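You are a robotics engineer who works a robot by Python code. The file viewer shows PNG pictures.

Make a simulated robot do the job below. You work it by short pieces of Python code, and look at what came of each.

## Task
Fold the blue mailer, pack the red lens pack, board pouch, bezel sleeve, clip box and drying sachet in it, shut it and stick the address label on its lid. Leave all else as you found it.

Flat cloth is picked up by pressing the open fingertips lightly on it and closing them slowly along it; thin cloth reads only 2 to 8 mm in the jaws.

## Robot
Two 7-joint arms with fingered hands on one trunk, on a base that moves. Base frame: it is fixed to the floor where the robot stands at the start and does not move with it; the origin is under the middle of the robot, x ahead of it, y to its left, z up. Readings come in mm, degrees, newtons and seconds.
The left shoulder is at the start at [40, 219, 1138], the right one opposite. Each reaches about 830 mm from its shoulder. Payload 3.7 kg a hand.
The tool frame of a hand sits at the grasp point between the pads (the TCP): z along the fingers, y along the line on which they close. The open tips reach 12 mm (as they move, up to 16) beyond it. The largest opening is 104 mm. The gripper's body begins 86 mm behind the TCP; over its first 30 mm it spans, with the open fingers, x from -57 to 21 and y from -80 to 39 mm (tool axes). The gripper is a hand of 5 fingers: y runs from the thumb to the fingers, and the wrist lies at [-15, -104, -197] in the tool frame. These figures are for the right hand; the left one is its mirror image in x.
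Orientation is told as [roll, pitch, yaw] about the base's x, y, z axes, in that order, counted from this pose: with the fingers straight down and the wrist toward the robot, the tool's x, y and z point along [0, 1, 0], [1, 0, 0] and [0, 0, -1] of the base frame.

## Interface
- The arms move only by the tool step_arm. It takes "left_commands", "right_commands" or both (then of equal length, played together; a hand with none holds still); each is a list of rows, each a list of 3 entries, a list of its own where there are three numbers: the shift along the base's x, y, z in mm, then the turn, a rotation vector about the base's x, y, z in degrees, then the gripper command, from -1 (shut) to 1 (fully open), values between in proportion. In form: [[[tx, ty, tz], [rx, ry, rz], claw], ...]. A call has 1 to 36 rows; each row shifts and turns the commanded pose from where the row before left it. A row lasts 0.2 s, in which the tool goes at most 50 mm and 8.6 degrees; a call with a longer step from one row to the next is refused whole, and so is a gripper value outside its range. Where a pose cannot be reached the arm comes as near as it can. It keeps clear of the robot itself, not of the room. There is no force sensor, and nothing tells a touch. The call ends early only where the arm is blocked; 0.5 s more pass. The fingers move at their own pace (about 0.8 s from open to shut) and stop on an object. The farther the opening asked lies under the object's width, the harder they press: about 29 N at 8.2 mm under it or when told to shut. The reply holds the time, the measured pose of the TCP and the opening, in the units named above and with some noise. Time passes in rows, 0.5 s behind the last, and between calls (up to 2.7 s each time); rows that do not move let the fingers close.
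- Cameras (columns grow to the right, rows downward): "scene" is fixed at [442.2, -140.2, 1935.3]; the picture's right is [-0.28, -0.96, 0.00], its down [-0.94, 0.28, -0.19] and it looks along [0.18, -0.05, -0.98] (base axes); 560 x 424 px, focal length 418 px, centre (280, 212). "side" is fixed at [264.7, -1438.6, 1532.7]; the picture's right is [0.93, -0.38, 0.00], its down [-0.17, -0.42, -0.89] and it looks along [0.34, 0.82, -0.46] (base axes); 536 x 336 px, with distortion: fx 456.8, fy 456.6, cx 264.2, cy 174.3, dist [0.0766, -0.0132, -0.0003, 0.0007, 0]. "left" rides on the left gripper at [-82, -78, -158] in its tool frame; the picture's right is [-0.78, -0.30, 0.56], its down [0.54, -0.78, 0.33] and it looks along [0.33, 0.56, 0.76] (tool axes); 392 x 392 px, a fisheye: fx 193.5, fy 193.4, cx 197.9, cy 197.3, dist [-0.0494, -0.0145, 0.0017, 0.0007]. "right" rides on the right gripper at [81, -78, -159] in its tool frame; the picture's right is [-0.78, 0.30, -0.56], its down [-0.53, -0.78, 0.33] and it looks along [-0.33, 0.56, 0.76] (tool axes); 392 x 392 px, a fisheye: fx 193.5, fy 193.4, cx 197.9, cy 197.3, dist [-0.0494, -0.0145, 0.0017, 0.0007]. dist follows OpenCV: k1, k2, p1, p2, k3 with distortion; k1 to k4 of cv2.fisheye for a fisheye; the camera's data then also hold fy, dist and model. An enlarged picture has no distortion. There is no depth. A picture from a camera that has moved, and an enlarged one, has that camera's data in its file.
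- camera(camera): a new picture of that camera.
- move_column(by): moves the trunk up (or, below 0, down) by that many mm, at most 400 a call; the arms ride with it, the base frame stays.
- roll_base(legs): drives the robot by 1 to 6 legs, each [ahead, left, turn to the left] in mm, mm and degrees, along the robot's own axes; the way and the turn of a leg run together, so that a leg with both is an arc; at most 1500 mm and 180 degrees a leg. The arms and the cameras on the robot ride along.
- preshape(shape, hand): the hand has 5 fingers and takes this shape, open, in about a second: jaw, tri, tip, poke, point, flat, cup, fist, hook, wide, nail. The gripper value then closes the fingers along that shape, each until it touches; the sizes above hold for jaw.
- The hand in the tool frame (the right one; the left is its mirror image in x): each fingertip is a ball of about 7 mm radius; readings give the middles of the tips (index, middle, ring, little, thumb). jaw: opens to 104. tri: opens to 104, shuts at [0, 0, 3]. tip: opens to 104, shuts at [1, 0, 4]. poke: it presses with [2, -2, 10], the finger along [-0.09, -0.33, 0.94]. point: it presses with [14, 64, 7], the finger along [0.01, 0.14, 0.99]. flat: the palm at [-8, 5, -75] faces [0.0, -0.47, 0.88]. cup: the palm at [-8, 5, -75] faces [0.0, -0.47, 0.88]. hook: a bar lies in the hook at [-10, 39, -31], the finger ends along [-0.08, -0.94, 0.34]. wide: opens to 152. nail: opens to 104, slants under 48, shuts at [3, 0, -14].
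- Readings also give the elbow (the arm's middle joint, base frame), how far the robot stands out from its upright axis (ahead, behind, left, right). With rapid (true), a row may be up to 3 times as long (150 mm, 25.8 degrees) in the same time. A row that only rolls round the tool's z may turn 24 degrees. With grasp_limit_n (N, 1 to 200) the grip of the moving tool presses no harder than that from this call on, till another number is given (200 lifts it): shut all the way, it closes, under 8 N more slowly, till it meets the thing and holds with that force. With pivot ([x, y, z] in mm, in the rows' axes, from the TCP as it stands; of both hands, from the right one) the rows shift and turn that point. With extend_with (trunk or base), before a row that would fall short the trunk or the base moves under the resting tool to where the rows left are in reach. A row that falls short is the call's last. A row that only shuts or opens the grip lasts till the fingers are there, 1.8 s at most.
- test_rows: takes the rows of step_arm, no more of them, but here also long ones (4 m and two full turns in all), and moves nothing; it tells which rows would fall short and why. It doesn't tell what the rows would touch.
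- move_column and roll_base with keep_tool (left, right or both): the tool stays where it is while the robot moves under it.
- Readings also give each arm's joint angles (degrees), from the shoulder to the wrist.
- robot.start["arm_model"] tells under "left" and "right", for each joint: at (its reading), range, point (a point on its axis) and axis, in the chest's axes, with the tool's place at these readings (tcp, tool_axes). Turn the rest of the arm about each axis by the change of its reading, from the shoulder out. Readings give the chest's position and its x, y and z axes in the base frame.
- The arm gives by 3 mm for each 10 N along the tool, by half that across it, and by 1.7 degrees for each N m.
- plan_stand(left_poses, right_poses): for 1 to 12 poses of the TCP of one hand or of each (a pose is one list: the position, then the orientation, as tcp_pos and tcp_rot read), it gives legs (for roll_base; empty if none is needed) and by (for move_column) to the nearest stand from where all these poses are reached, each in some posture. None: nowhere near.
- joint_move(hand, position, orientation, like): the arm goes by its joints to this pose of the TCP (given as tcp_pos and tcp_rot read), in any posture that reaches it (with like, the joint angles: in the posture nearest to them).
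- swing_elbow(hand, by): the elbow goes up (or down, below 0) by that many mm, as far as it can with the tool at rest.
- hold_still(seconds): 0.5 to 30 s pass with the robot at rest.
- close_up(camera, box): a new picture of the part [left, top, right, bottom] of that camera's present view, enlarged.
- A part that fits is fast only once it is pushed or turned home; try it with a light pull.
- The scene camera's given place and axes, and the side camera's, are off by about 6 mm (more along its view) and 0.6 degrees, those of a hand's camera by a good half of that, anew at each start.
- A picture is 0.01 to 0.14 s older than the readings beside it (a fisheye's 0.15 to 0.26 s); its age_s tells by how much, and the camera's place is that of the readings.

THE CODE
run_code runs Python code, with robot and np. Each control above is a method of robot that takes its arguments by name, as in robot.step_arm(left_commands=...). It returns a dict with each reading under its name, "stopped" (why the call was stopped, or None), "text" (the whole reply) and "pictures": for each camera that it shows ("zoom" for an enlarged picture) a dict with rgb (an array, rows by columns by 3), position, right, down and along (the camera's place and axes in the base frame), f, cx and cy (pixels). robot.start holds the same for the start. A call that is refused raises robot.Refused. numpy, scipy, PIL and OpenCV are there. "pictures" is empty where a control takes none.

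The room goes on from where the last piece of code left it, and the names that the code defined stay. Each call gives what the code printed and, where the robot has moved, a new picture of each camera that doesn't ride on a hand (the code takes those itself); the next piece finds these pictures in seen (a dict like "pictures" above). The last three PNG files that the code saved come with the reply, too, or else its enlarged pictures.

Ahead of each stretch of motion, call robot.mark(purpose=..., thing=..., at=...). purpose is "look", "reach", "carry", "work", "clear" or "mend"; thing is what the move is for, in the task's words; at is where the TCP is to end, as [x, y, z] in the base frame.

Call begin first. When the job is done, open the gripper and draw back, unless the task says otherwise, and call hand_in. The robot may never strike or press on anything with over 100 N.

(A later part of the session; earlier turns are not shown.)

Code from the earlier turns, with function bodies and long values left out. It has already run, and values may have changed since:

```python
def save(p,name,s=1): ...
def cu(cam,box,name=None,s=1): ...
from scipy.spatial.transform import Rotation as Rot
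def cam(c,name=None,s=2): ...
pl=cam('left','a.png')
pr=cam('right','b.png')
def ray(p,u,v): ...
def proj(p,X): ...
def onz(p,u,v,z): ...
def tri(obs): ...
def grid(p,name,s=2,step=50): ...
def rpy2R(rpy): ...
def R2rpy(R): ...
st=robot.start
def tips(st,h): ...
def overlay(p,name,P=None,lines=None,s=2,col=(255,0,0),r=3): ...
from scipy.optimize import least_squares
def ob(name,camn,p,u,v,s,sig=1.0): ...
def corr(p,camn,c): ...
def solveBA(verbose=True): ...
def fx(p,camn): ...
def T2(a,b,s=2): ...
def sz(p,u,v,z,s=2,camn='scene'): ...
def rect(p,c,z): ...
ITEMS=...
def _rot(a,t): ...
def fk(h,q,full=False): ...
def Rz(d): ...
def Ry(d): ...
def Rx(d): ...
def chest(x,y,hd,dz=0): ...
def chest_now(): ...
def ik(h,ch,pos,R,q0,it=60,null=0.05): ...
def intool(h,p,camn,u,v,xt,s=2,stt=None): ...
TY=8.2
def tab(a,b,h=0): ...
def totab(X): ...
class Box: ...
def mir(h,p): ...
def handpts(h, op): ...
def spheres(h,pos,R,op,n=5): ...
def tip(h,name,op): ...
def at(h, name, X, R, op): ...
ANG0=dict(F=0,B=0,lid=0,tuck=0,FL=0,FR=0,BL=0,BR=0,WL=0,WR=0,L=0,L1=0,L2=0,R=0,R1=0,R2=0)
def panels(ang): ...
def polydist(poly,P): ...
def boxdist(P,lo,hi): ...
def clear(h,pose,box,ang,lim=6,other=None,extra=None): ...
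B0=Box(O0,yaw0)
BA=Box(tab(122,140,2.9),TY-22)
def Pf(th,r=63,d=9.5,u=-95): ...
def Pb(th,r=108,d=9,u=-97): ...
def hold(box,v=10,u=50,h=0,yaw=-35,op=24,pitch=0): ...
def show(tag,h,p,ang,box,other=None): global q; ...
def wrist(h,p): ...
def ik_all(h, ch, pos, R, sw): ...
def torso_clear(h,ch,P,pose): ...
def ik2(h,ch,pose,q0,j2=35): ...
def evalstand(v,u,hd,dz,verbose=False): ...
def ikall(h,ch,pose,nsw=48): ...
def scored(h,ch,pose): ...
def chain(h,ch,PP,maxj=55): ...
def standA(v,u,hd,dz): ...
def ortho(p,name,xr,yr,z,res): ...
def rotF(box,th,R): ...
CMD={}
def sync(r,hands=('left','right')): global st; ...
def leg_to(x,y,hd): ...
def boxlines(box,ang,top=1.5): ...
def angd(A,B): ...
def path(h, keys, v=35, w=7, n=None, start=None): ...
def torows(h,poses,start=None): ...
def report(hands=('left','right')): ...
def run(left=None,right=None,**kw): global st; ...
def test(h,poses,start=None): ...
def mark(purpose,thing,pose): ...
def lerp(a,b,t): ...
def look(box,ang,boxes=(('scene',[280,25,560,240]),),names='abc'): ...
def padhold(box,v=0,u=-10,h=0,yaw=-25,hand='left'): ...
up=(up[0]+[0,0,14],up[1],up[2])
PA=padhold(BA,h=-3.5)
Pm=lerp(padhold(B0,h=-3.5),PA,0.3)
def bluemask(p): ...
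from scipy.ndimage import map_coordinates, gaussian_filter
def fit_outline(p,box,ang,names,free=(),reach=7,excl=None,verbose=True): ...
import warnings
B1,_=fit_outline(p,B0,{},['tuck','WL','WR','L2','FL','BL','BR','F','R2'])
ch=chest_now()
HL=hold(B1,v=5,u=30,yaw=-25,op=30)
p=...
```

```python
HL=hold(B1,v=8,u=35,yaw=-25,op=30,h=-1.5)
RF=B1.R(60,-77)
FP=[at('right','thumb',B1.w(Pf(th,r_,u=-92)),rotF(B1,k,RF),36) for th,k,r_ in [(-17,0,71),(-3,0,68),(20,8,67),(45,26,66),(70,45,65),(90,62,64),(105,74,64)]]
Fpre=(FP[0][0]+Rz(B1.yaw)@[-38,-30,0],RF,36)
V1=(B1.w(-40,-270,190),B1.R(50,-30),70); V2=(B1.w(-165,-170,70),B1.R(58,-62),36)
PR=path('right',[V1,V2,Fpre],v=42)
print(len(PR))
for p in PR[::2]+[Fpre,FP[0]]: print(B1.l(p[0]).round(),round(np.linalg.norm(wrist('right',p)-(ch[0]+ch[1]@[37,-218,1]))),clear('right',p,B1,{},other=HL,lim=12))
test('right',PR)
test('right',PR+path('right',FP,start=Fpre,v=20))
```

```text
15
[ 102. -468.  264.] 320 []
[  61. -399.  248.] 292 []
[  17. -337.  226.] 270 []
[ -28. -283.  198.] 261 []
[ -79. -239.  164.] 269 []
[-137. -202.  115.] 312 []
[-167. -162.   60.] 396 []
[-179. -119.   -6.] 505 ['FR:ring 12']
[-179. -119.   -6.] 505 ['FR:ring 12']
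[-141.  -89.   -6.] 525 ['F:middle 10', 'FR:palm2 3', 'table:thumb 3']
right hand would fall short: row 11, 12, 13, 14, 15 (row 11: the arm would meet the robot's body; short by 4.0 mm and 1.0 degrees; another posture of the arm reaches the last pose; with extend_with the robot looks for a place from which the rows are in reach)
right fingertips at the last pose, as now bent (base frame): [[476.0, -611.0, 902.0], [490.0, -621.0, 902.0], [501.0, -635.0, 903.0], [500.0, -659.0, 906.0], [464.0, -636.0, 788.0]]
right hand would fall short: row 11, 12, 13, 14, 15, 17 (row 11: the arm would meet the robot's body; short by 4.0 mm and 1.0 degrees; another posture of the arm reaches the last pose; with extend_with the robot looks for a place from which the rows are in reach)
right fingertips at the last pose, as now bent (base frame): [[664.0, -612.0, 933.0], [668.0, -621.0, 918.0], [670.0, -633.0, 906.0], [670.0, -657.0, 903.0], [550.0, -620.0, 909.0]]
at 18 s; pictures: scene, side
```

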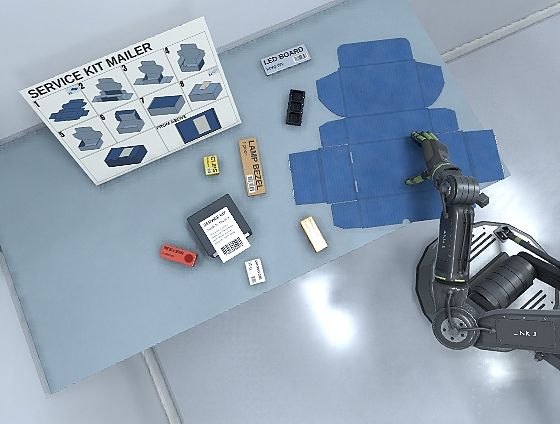

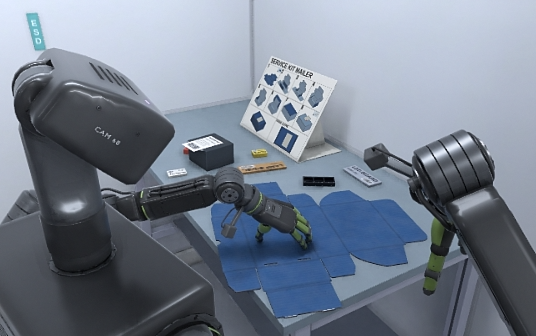

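```python
mark('reach','blue mailer',HL)
m=lerp(CMD['left'],HL,0.25); m=(m[0]+[0,0,15],m[1],m[2])
run(left=path('left',[(m,14),(hold(B1,v=8,u=35,yaw=-25,op=30,h=11),25),(HL,7)]))
for yw,pt,dv,du in [(60,-77,-30,-12),(68,-78,-28,-12),(75,-80,-26,-15)]:
    RF=B1.R(yw,pt)
    FP=[at('right','thumb',B1.w(Pf(th,r_,u=-88)),rotF(B1,k,RF),36) for th,k,r_ in [(-17,0,72),(-3,0,69),(20,8,67),(45,26,66),(70,45,65),(90,62,64),(105,74,64)]]
    Fpre=(FP[0][0]+Rz(B1.yaw)@[dv,du,0],RF,36)
    V1=(B1.w(-30,-250,190),B1.R(yw-5,-35),70); V2=(B1.w(-160,-125,60),B1.R(yw,-68),36)
    PR=path('right',[V1,V2,Fpre],v=42); PP=PR+path('right',FP,start=Fpre,v=20)
    print(yw,len(PR),len(PP),[clear('right',p,B1,{},other=HL,lim=6) for p in PR[-5:]+FP[:1]])
    test('right',PP)
```

```text
clock 20.6 rows 7
left tcp [682.3, -508.1, 864.6] off [ 0.8 -1.3  3.9] rot off 0.4 open 29.6 q [59, 38, -42, 62, 82, -75, -46]
right tcp [703.3, -1057.6, 1118.7] off [-0.1  0.4  0.4] rot off 0.1 open 103.6 q [81, 55, -38, 122, -106, 112, -128]
left joints allow a turn about the tool's z of: [30.0, -170.0]
60 15 29 [[], [], [], [], [], ['FR:palm2 2', 'table:thumb 3']]
right hand would fall short: row 11, 12, 13, 14, 15, 16 (row 11: the arm would meet the robot's body; short by 34.0 mm and 5.0 degrees; another posture of the arm reaches the last pose; with extend_with the robot looks for a place from which the rows are in reach)
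right fingertips at the last pose, as now bent (base frame): [[665.0, -609.0, 933.0], [669.0, -617.0, 918.0], [671.0, -629.0, 906.0], [670.0, -653.0, 903.0], [551.0, -616.0, 909.0]]
68 15 29 [[], [], [], [], [], ['FR:palm2 -8', 'table:thumb 3']]
right hand would fall short: row 9, 10, 11, 12, 13, 14, 15 (row 9: joint 5 at its end (1 is at the shoulder); short by 39.0 mm and 6.0 degrees; another posture of the arm reaches the last pose; with extend_with the robot looks for a place from which the rows are in reach)
right fingertips at the last pose, as now bent (base frame): [[664.0, -609.0, 936.0], [669.0, -616.0, 921.0], [672.0, -626.0, 907.0], [672.0, -650.0, 901.0], [551.0, -616.0, 908.0]]
75 15 29 [[], [], [], ['F:thumb 5'], [], ['FR:palm2 -12', 'table:thumb 3']]
right hand would fall short: row 9, 10, 11, 12, 13, 14, 15 (row 9: joint 5 at its end (1 is at the shoulder); short by 31.0 mm and 4.0 degrees; another posture of the arm reaches the last pose; with extend_with the robot looks for a place from which the rows are in reach)
right fingertips at the last pose, as now bent (base frame): [[664.0, -612.0, 939.0], [668.0, -616.0, 923.0], [672.0, -625.0, 909.0], [672.0, -648.0, 900.0], [551.0, -615.0, 907.0]]
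at 21 s; pictures: scene, side
```

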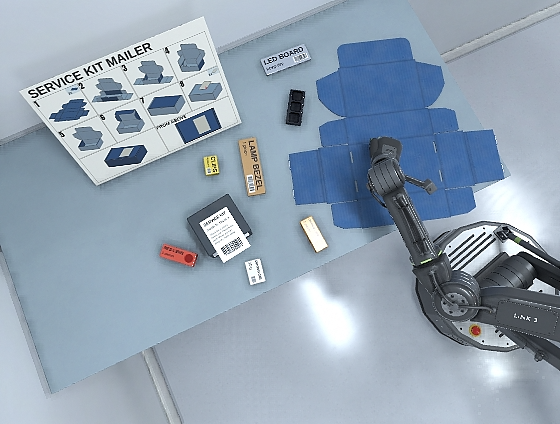

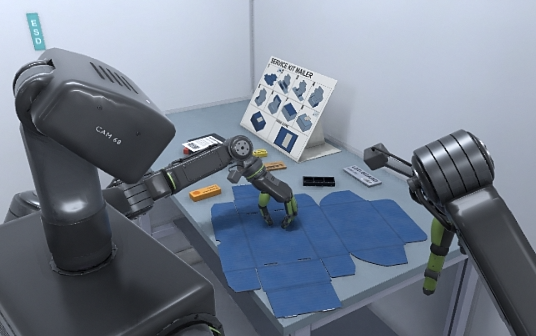

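```python
ch=chest_now()
RF=B1.R(60,-77)
FP=[at('right','thumb',B1.w(Pf(th,r_,u=-88)),rotF(B1,k,RF),36) for th,k,r_ in [(-17,0,72),(-3,0,69),(20,8,67),(45,26,66),(70,45,65),(90,62,64),(105,74,64)]]
Fpre=(FP[0][0]+Rz(B1.yaw)@[-30,-12,0],RF,36)
def simjoint(h,q0,q1,box,ang,op=104,other=None,n=11):
    c,C=chest_now()
    for t in np.linspace(0,1,n):
        q=np.array(q0)*(1-t)+np.array(q1)*t; p,R,P,AX=fk(h,q,True); pose=(C@p+c,C@R,op); N,S,r_=spheres(h,*pose)
        print(round(t,1),box.l(pose[0]).round(),'low',round((S[:,2]-r_).min()),'tc',round(torso_clear(h,(c,C),P@C.T+c,pose)),clear(h,pose,box,ang,lim=30,other=other))
for V in [(B1.w(-110,-190,130),B1.R(60,-58),36),(B1.w(-60,-230,170),B1.R(60,-55),36)]:
    sc,so=chain('right',ch,[V,(B1.w(-165,-120,55),B1.R(60,-70),36),Fpre]+FP); print(sc,[s_[0].round().tolist() for s_ in so[:4]])
    simjoint('right',st['right_joint angles'],so[0][0],B1,{},other=HL)
```

```text
14.253800534571631 [[39.0, 10.0, -83.0, 125.0, -44.0, -73.0, 68.0], [34.0, -2.0, -95.0, 94.0, -73.0, -69.0, 94.0], [27.0, -9.0, -93.0, 70.0, -95.0, -67.0, 115.0], [29.0, -8.0, -91.0, 68.0, -94.0, -65.0, 118.0]]
0.0 [ 121. -505.  270.] low 1109 tc 142 []
0.1 [  66. -407.  246.] low 1073 tc 137 []
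0.2 [  -6. -333.  246.] low 1051 tc 131 []
0.3 [ -70. -284.  268.] low 1047 tc 125 []
0.4 [-111. -254.  301.] low 1068 tc 118 []
0.5 [-121. -233.  327.] low 1071 tc 110 []
0.6 [-110. -215.  331.] low 1024 tc 101 []
0.7 [ -93. -198.  309.] low 966 tc 92 []
0.8 [ -82. -186.  261.] low 944 tc 82 []
0.9 [ -88. -182.  197.] low 954 tc 71 []
1.0 [-109. -190.  129.] low 921 tc 59 []
8.296218552087801 [[103.0, 10.0, -123.0, 135.0, -11.0, -96.0, 120.0], [64.0, -13.0, -123.0, 94.0, -45.0, -98.0, 111.0], [47.0, -14.0, -120.0, 70.0, -65.0, -89.0, 119.0], [49.0, -14.0, -119.0, 68.0, -64.0, -86.0, 122.0]]
0.0 [ 121. -505.  270.] low 1109 tc 142 []
0.1 [  47. -397.  268.] low 1094 tc 137 []
0.2 [ -47. -325.  286.] low 1088 tc 132 []
0.3 [-128. -286.  320.] low 1095 tc 126 []
0.4 [-177. -262.  353.] low 1121 tc 120 []
0.5 [-193. -239.  369.] low 1137 tc 114 []
0.6 [-187. -214.  358.] low 1063 tc 108 []
0.7 [-169. -193.  320.] low 1023 tc 102 []
0.8 [-143. -186.  266.] low 1016 tc 95 []
0.9 [-106. -197.  211.] low 1005 tc 89 []
1.0 [ -59. -230.  170.] low 964 tc 82 []
at 21 s; pictures: none, as the robot has not moved
```

```python
def jmove(h,pose,like=None):
    kw=dict(hand=h,position=[float(x) for x in pose[0]],orientation=[float(x) for x in R2rpy(pose[1])])
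    if like is not None: kw['like']=[float(x) for x in like]
    r=robot.joint_move(**kw)
    global st; st=r
    CMD[h]=(pose[0],pose[1],CMD[h][2]); print(r['stopped'],r['clock']); report()
V=(B1.w(-110,-190,130),B1.R(60,-58),36)
mark('reach','blue mailer front wall',FP[0])
jmove('right',V,[39,10,-83,125,-44,-73,68])
PR=path('right',[(B1.w(-172,-120,50),B1.R(60,-72),36),(Fpre,25)],v=32)
for p in PR: print(B1.l(p[0]).round(),round(p[2]),clear('right',p,B1,{},other=HL,lim=12))
test('right',PR+path('right',FP,start=Fpre,v=20))
```

```text
None 25.8
left tcp [681.6, -506.4, 864.9] off [0.1 0.4 4.2] rot off 0.3 open 30.7 q [59, 38, -42, 62, 82, -75, -46]
right tcp [528.0, -708.3, 980.0] off [ 0.8  0.4 -0.9] rot off 0.2 open 103.8 q [67, 8, -104, 125, -34, -92, 90]
[-132. -170.  112.] 80 []
[-150. -152.   94.] 59 []
[-164. -136.   75.] 44 []
[-171. -123.   56.] 36 []
[-173. -113.   36.] 36 []
[-174. -104.   15.] 36 []
[-171.  -97.   -6.] 36 ['F:middle 10']
every row is in reach
right fingertips at the last pose, as now bent (base frame): [[666.0, -609.0, 932.0], [670.0, -617.0, 917.0], [672.0, -630.0, 905.0], [671.0, -654.0, 903.0], [551.0, -616.0, 909.0]]
at 26 s; pictures: scene, side
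```

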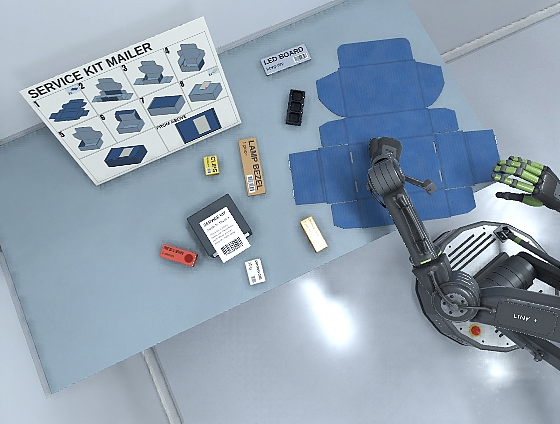

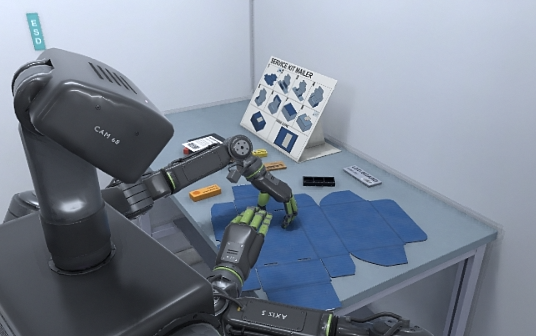

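```python
PR=path('right',[(B1.w(-172,-120,50),B1.R(60,-72),36),(Fpre,25),(FP[0],14)],v=32)
run(right=PR); print(st['right_elbow']); print(B1.l(tips(st,'right')))
look(B1,{},(('right',None),('scene',[380,160,520,260]),('side',[160,200,300,310])));
```

```text
clock 28.7 rows 9
left tcp [681.5, -506.1, 865.1] off [0.  0.7 4.4] rot off 0.2 open 29.8 q [59, 38, -42, 62, 82, -75, -46]
right tcp [514.8, -600.1, 845.6] off [1.  0.1 0.8] rot off 0.2 open 33.9 q [33, -8, -96, 69, -88, -69, 117]
right joints allow a turn about the tool's z of: [0.0, -140.0]
[466.6, -1046.9, 874.7]
[[-141.   -73.3   18.5]
 [-125.6  -82.    18.7]
 [-114.3  -93.8   19. ]
 [-106.7 -111.8   24.9]
 [-141.4  -87.6  -30.5]]
at 29 s; pictures: scene, side, a.png, b.png, c.png
```

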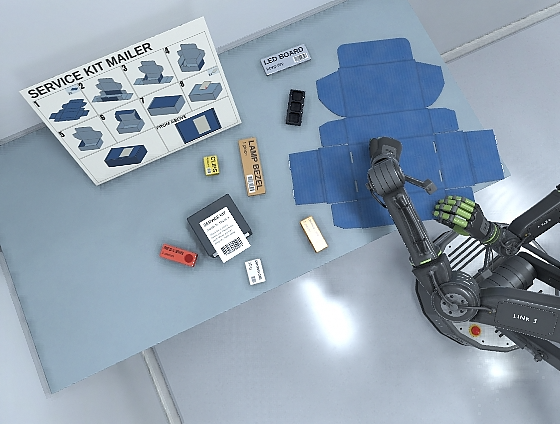

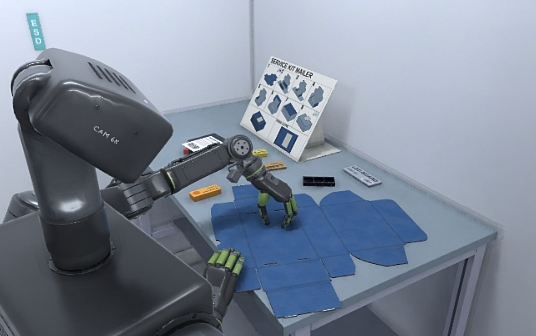

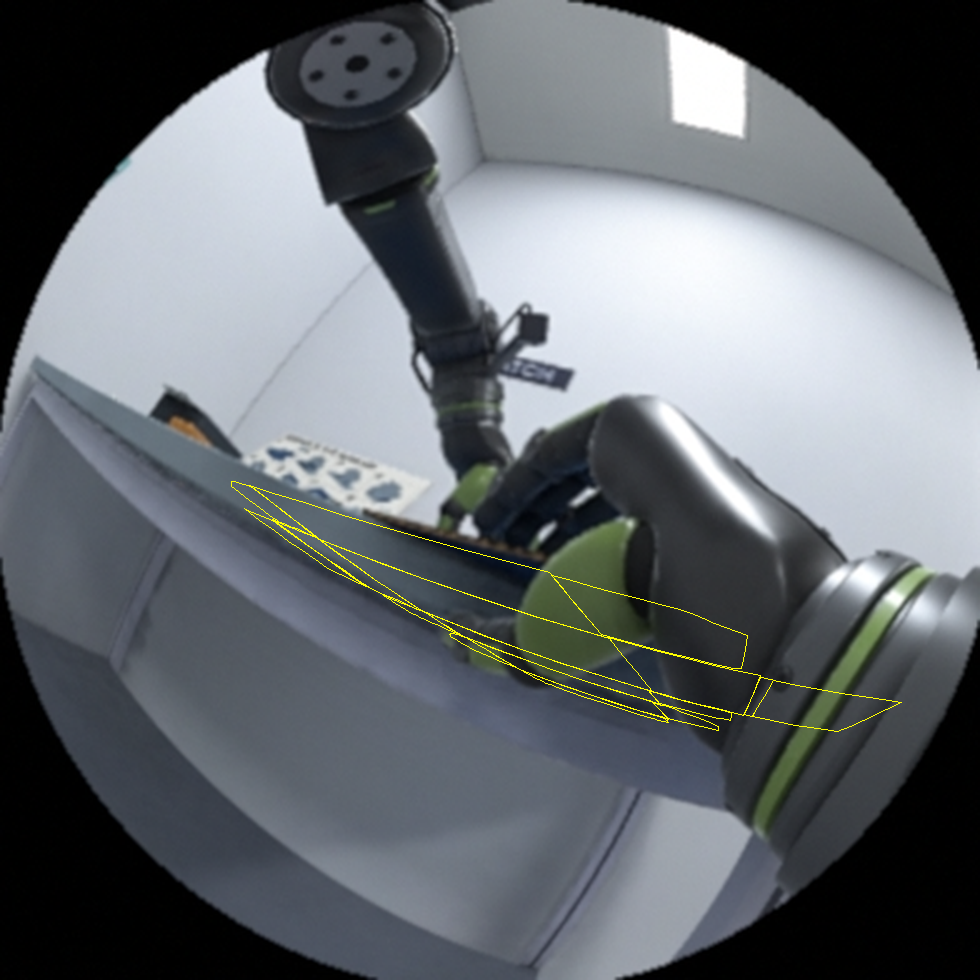

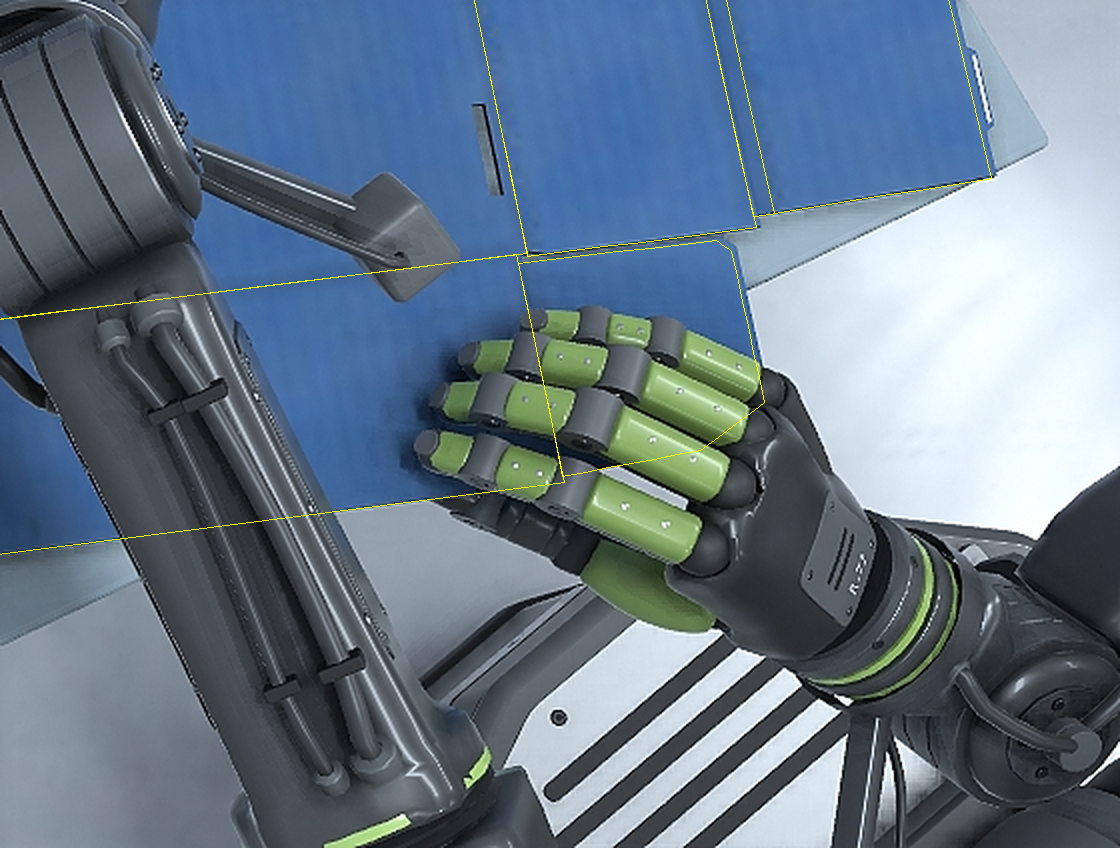

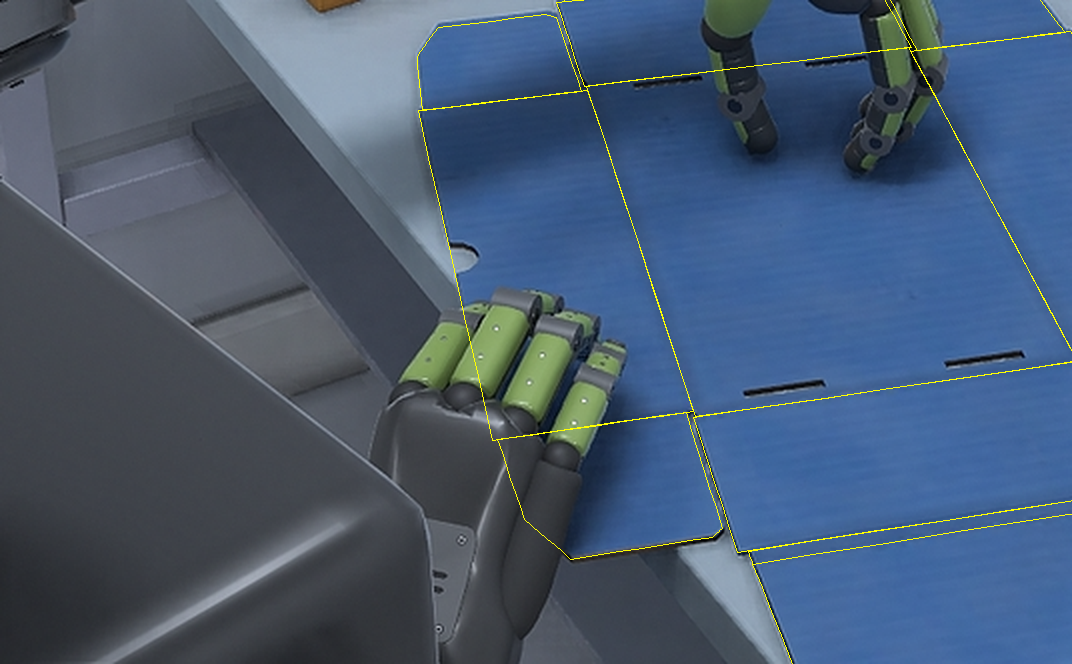

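```python
def Fpose(th,u=-88,box=None):
    box=box or B1
    k=np.interp(th,[-3,20,45,70,90,105,130],[0,8,26,45,62,74,92]); r_=np.interp(th,[-17,-3,20,45,90],[72,69,67,66,64])
    return at('right','thumb',box.w(Pf(th,r_,u=u)),rotF(box,k,box.R(60,-77)),36)
PP=path('right',[Fpose(t) for t in (-3,10,25,45,60,75,90,105)],v=12)
print([c for p in PP for c in clear('right',p,B1,{},other=HL,lim=-50)])
mark('work','blue mailer front wall',PP[-1])
run(right=PP); print(B1.l(tips(st,'right')))
look(B1,dict(F=105),(('right',None),('scene',[310,130,490,260]),('side',[190,170,340,300])));
```

```text
[]
clock 32.0 rows 14
left tcp [681.7, -506.0, 866.1] off [0.2 0.8 5.4] rot off 0.2 open 30.8 q [59, 38, -42, 62, 82, -75, -46]
right tcp [606.7, -616.8, 920.1] off [-2.6 -0.3  0.9] rot off 0.4 open 35.8 q [45, 2, -71, 99, -14, -66, 121]
right joints allow a turn about the tool's z of: [40.0, -360.0]
[[ -24.5  -74.3   76.2]
 [ -20.   -82.8   61.4]
 [ -16.5  -94.5   50.5]
 [  -8.8 -112.4   44.6]
 [ -72.2  -87.6   64.5]]
at 32 s; pictures: scene, side, a.png, b.png, c.png
```

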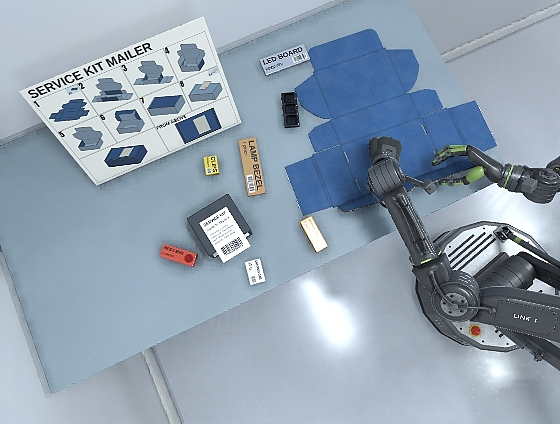

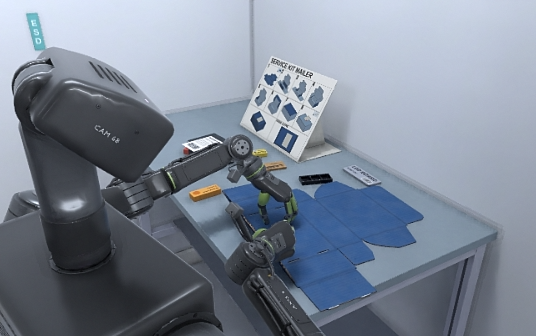

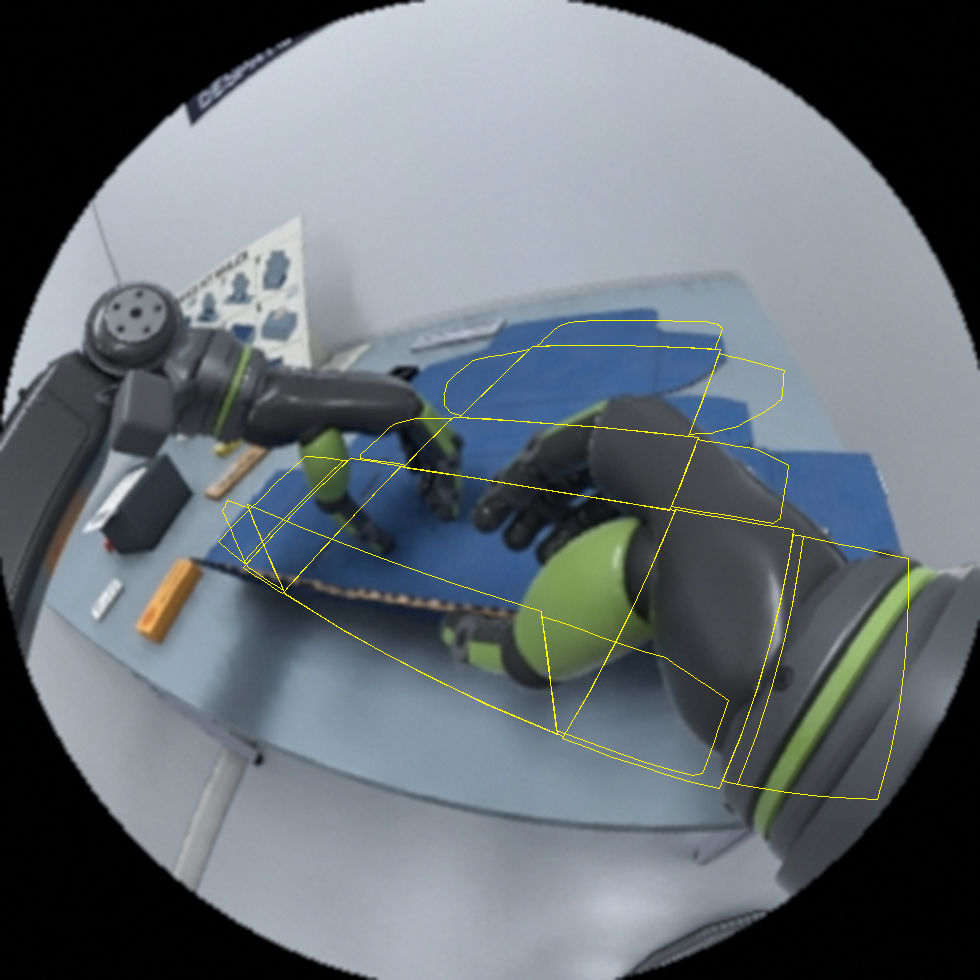

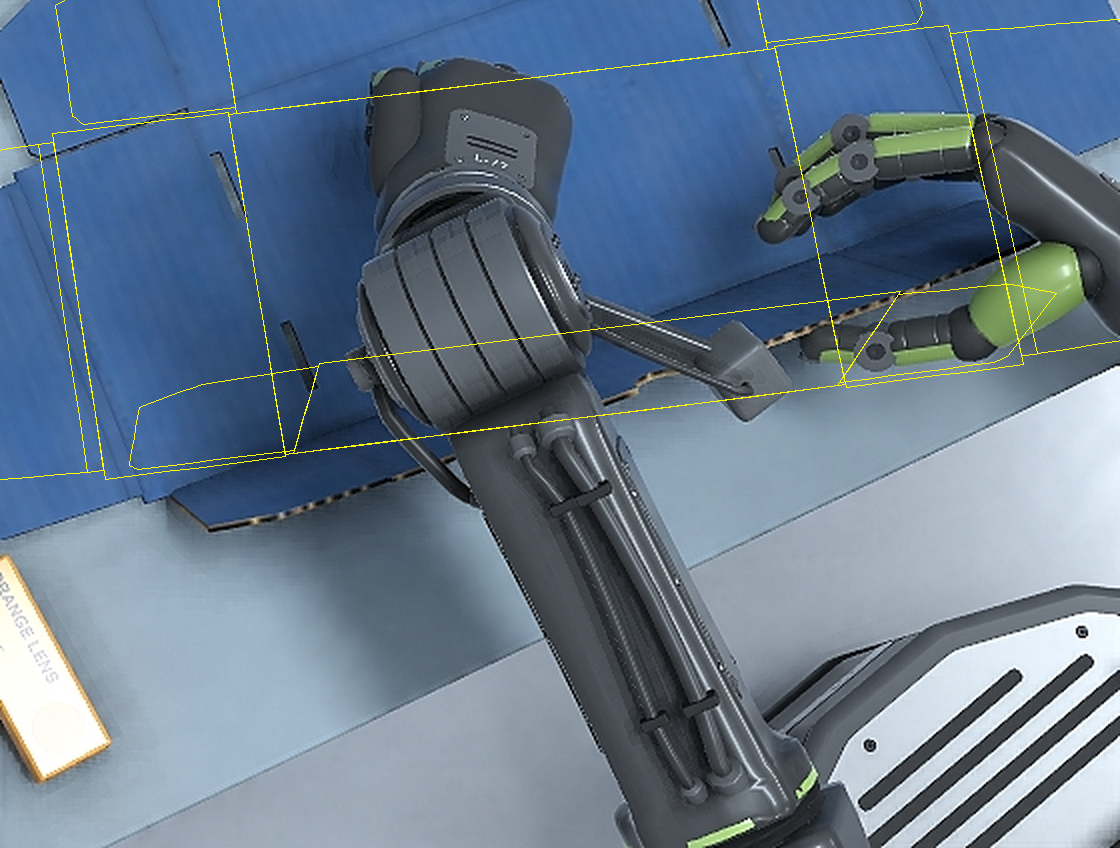

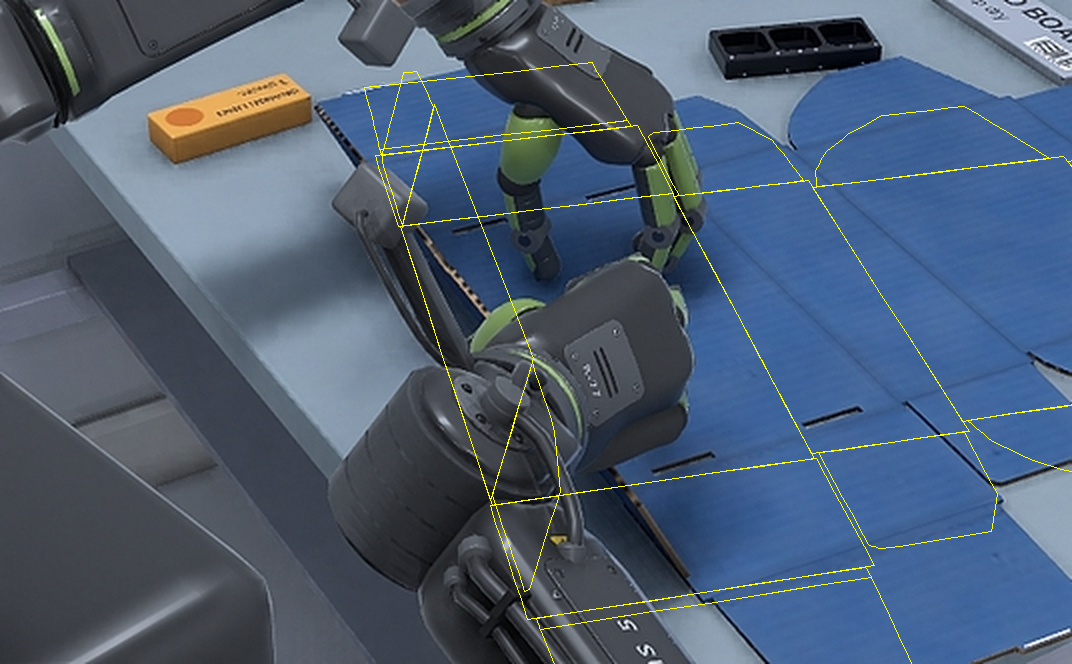

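```python
pa=fx(cu('scene',[240,20,520,232]),'scene'); save(pa,'a.png',2)
pb=fx(cu('scene',[235,40,350,135]),'scene'); save(pb,'b.png',2)
pc=fx(cu('side',[200,165,440,320]),'side'); save(pc,'c.png',2)
```

```text
at 32 s; pictures: a.png, b.png, c.png
```

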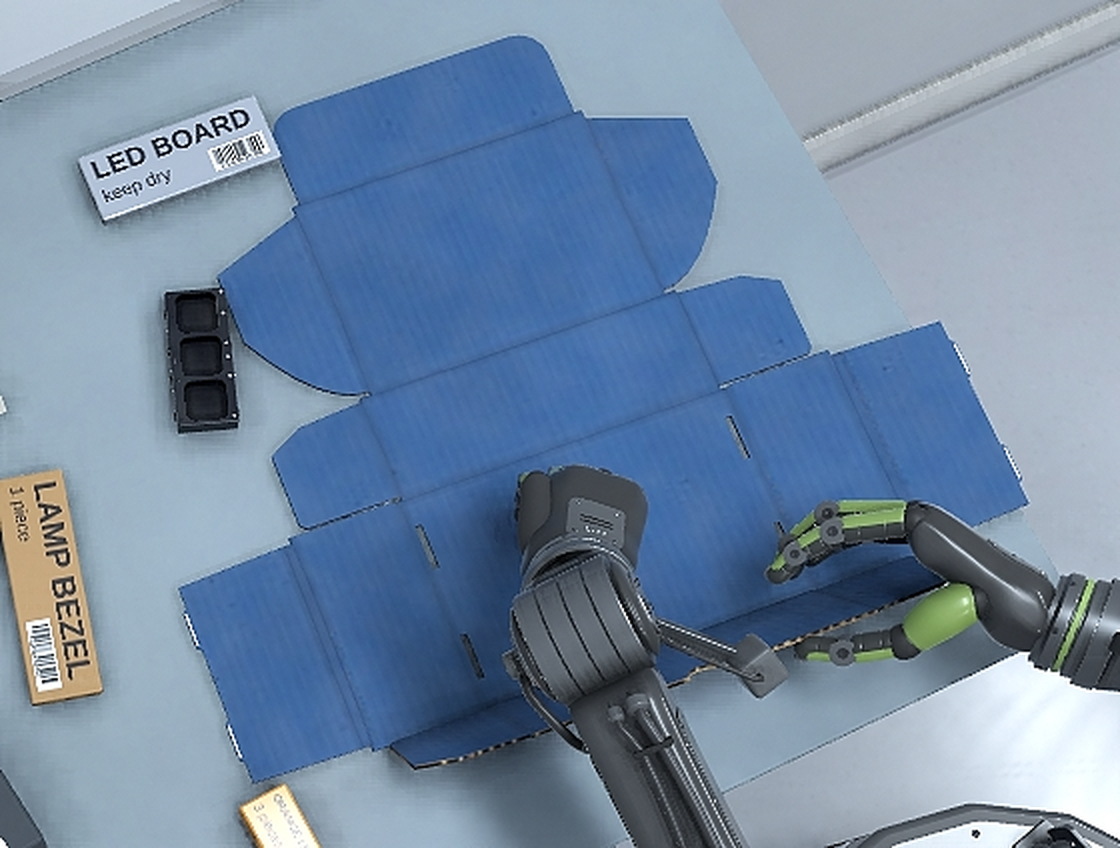

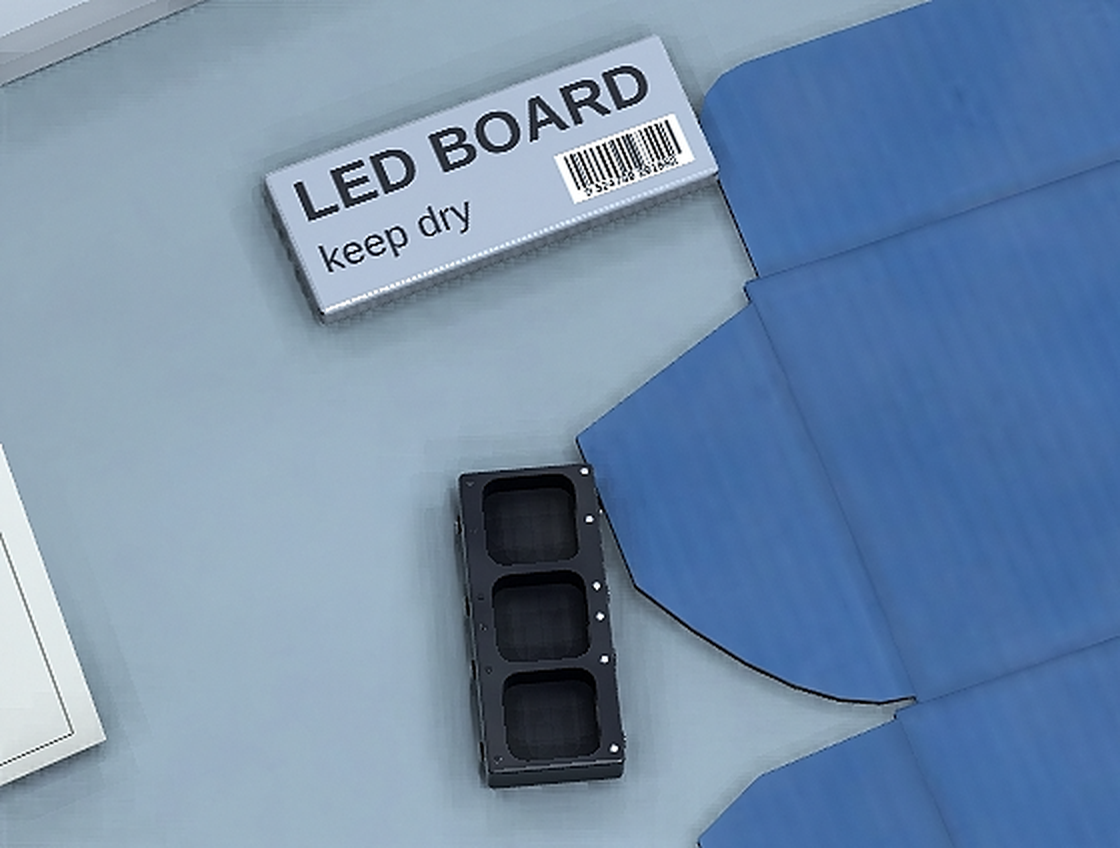

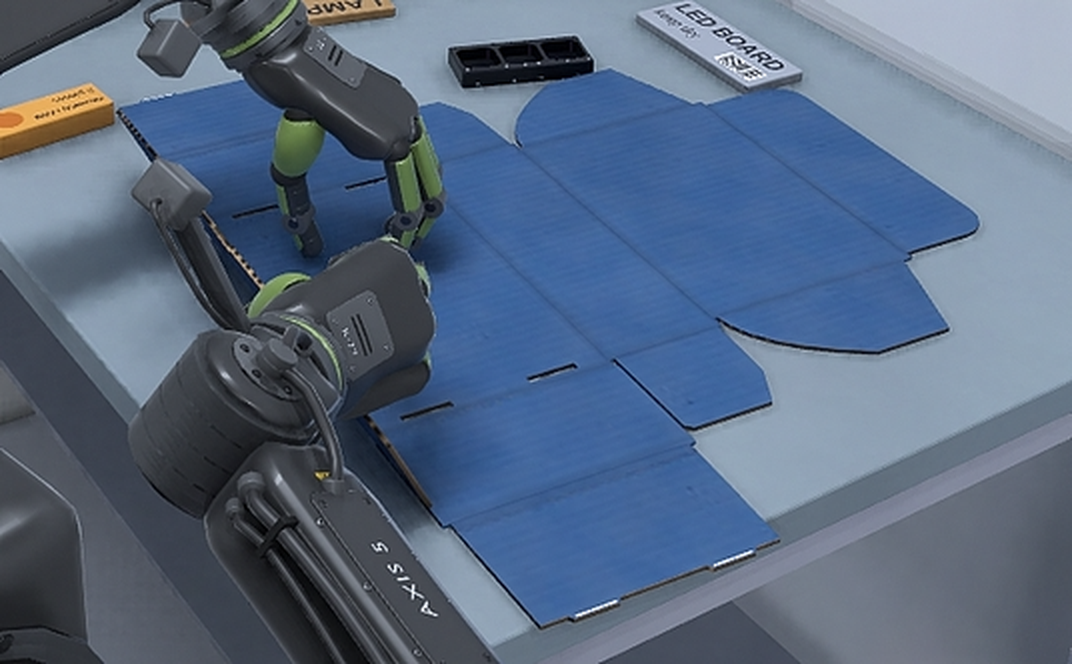

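```python
def fitpts(obs,box,ang,free=(),movebox=True,dz=False):
    # obs: (picture,u,v,scale,panel,corner index)
    a0=dict(ANG0,**ang); x0=np.r_[box.O[:2],box.yaw,[a0[k] for k in free]]
    def f(x):
        b=Box([x[0],x[1],box.O[2]],x[2]); PN=panels(dict(ang,**dict(zip(free,x[3:])))); r=[]
        for p,u,v,s,n,i in obs:
            X=b.w(PN[n][i]); r+=list((proj(p,X)[0]-[u/s,v/s])*np.linalg.norm(X-p['position'])/p['f'])
        if not movebox: r+=list((x[:3]-x0[:3])*100)
        return np.array(r)
    so=least_squares(f,x0,loss='soft_l1'); x=so.x; print('fit',x.round(1).tolist(),'res',so.fun.round(1))
    return Box([x[0],x[1],box.O[2]],x[2]),dict(ang,**dict(zip(free,x[3:])))
B2,A2=fitpts([(pa,179,591,2,'L2',2),(pa,253,781,2,'L2',3),(pa,940,322,2,'R2',2),(pa,1028,503,2,'R2',3),(pa,217,276,2,'WL',5),(pa,688,118,2,'WR',5),(pa,413,769,2,'FL',3),(pa,387,747,2,'FL',2)],B1,dict(F=65),('F','FL'))
B2,_=fit_outline(pa,B2,A2,['tuck','WL','WR','L2','BL','BR','R2'])
print(B2.l(tips(st,'right')),B2.l(tips(st,'left')))
P=np.array([onz(pb,u/2,v/2,866) for u,v in [(458,475),(592,463),(624,762),(487,773)]]); d=P[0]+P[1]-P[2]-P[3]; print('tray',P.mean(0),np.degrees(np.arctan2(d[1],d[0])),ITEMS['tray'])
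P=np.array([onz(pb,u/2,v/2,857) for u,v in [(265,177),(659,34),(719,170),(324,316)]]); print('board',P.mean(0),ITEMS['board'])
overlay(pa,'a.png',lines=boxlines(B2,A2,0))
print(totab(B2.O),B2.yaw-TY)
```

```text
fit [699.2, -538.3, 3.0, 61.1, -0.4] res [ 0.1 -3.1 -0.1 -0.1 -1.  -0.1 -0.9  0.8  0.7  0.5 -0.5  0.7  0.7 -0.2  1.8 -0.3]
fit [698.23, -538.18, 3.06] n 191 med 0.5
[[ -70.9  -67.2   76.2]
 [ -68.4  -76.5   61.4]
 [ -67.6  -88.7   50.5]
 [ -64.  -107.8   44.6]
 [-120.4  -69.6   64.5]] [[ -1.1  14.9  11.5]
 [  9.6  28.5  10.8]
 [ 19.4  40.7  15.5]
 [ 31.9  51.   26.3]
 [-33.5  48.7  12.3]]
tray [ 902.8 -313.8  866. ] -11.768801492120877 (array([ 905.3, -330. ,  866. ]), np.float64(98.80483925103422), np.float64(41.54115416457823), np.float64(-25.13748140856225))
board [1054.4 -345.2  857. ] (array([1054. , -347.1,  858. ]), np.float64(134.1570092090247), np.float64(50.69709695593007), np.float64(-84.93933240334998))
[183.  268.4   2.9] -5.137738476159065
at 32 s; pictures: a.png
```

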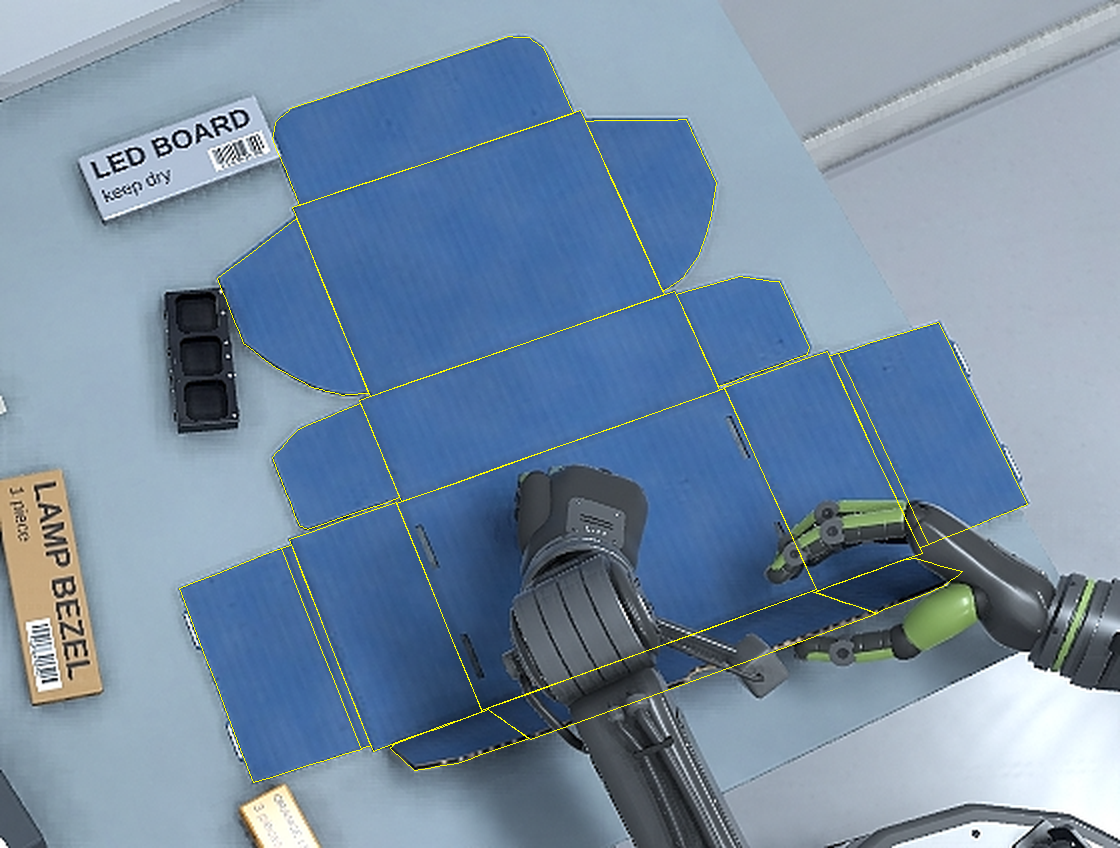

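```python
def read(n=4,show=True):
    global st
    rs=[robot.camera(camera='scene') for _ in range(n)]
    if 'left_tcp_pos' not in rs[0]:
        print(rs[0].keys(),rs[0]['text']); return
    st=dict(rs[-1])
    for h in ('left','right'):
        for k in ('_tcp_pos','_tcp_rot','_fingertips','_opening'): st[h+k]=np.mean([r[h+k] for r in rs],0).round(1)
    if show: report()
read()
```

```text
dict_keys(['stopped', 'text', 'taken', 'pictures']) taken
at 32 s; pictures: none, as the robot has not moved
```

```python
MOUNT={}
for h,p in (('left',pl),('right',pr)):
    R=rpy2R(robot.start[h+'_tcp_rot']); A=np.array([p['right'],p['down'],p['along']]).T
    MOUNT[h]=(R.T@(p['position']-np.array(robot.start[h+'_tcp_pos'])),R.T@A); print(MOUNT[h][0])
def rest(h,n=5):
    P=[];RR=[]
    for _ in range(n):
        p=cam(h); A=np.array([p['right'],p['down'],p['along']]).T; R=Rot.from_matrix(A@MOUNT[h][1].T).as_matrix()
        P.append(p['position']-R@MOUNT[h][0]); RR.append(R)
    P=np.array(P); R=Rot.from_matrix(RR).mean().as_matrix()
    print(h,'pos',P.mean(0),'sd',P.std(0),'off',(P.mean(0)-CMD[h][0]).round(1),'rot',np.degrees(Rot.from_matrix(R@CMD[h][1].T).as_rotvec()).round(2).tolist())
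    return P.mean(0),R
rest('left'); rest('right');
p=cu('right',[110,190,260,300],'a.png',2.5)
p=cam('left','b.png',2.5)
```

```text
[ -80.3  -79.5 -158.6]
[  81.6  -78.4 -159.3]
left pos [ 681.6 -506.8  864.2] sd [0. 0. 0.] off [0.2 0.  3.5] rot [0.04, 0.22, -0.31]
right pos [ 607.3 -616.5  919.4] sd [0. 0. 0.] off [-2.  -0.   0.2] rot [0.18, 0.02, 0.08]
at 32 s; pictures: a.png, b.png
```

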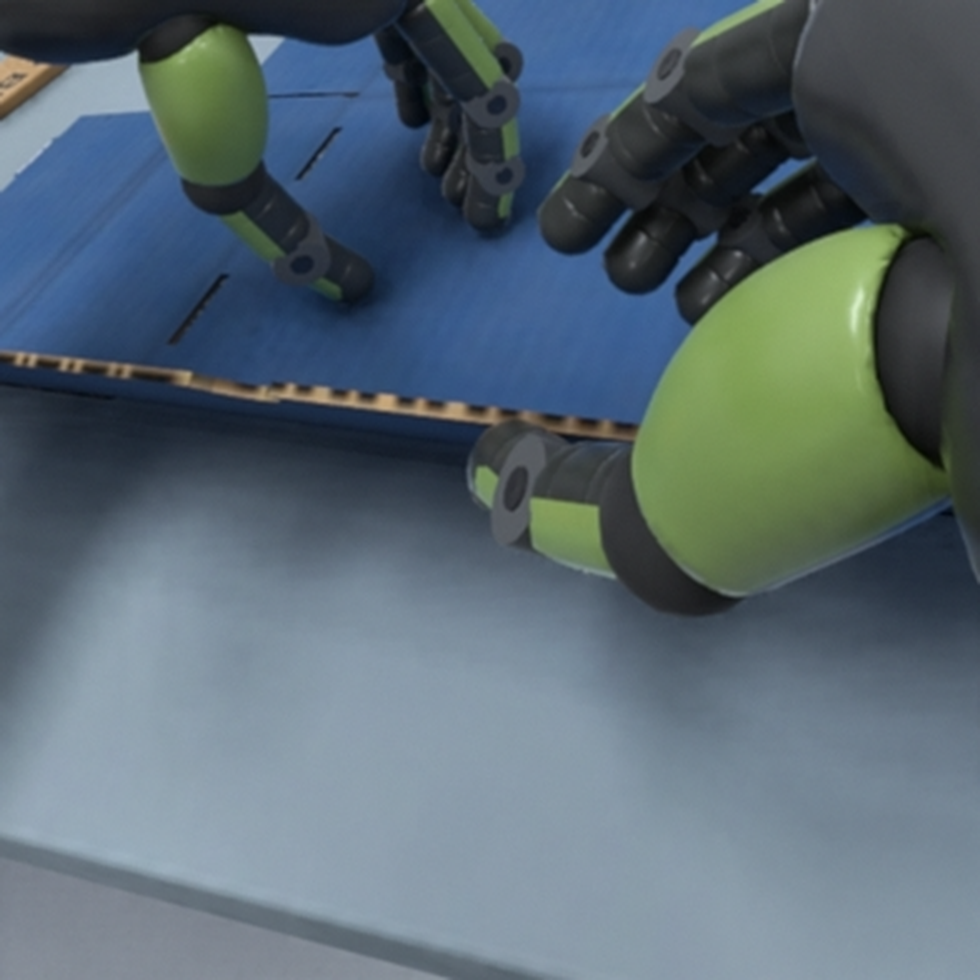

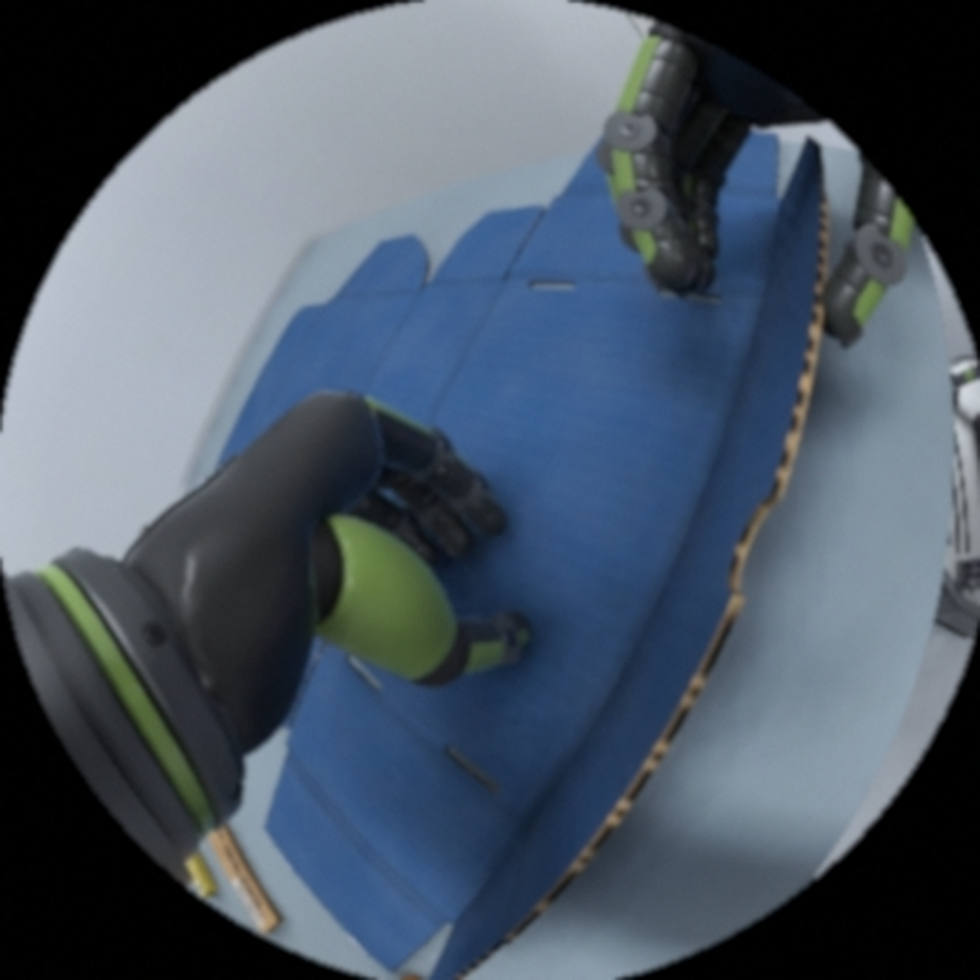

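```python
def Fp(box,th,k,u=-62,r_=64,op=36,pitch=-80): return at('right','thumb',box.w(Pf(th,r_,u=u)),rotF(box,k,box.R(60,pitch)),op)
T1=Fp(B2,40,45)
mid=Fp(B2,54,54,u=-68,r_=70)
for a in (40,50,60): print(a,clear('right',T1,B2,dict(F=a),other=CMD['left'],lim=8))
test('right',[mid,T1])
mark('mend','blue mailer front wall',T1)
run(right=path('right',[mid,T1],v=8,w=6))
pa=look(None,{},(('scene',[300,130,490,260]),('left',None)))
```

```text
40 ['F:thumb -7', 'FR:palm2 -0']
50 ['F:thumb 5', 'FR:palm2 -7']
60 ['F:index 8', 'FR:palm2 -11']
every row is in reach
right fingertips at the last pose, as now bent (base frame): [[604.0, -594.0, 919.0], [615.0, -602.0, 908.0], [624.0, -613.0, 900.0], [635.0, -630.0, 898.0], [569.0, -606.0, 884.0]]
clock 34.0 rows 7
left tcp [682.0, -504.9, 864.7] off [0.5 1.9 4. ] rot off 0.3 open 31.0 q [59, 38, -42, 62, 82, -75, -46]
right tcp [587.4, -604.4, 901.2] off [-0.8  0.2  0.5] rot off 0.2 open 34.9 q [43, 4, -81, 93, -43, -51, 121]
right joints allow a turn about the tool's z of: [50.0, -190.0]
at 34 s; pictures: scene, side, a.png, b.png
```

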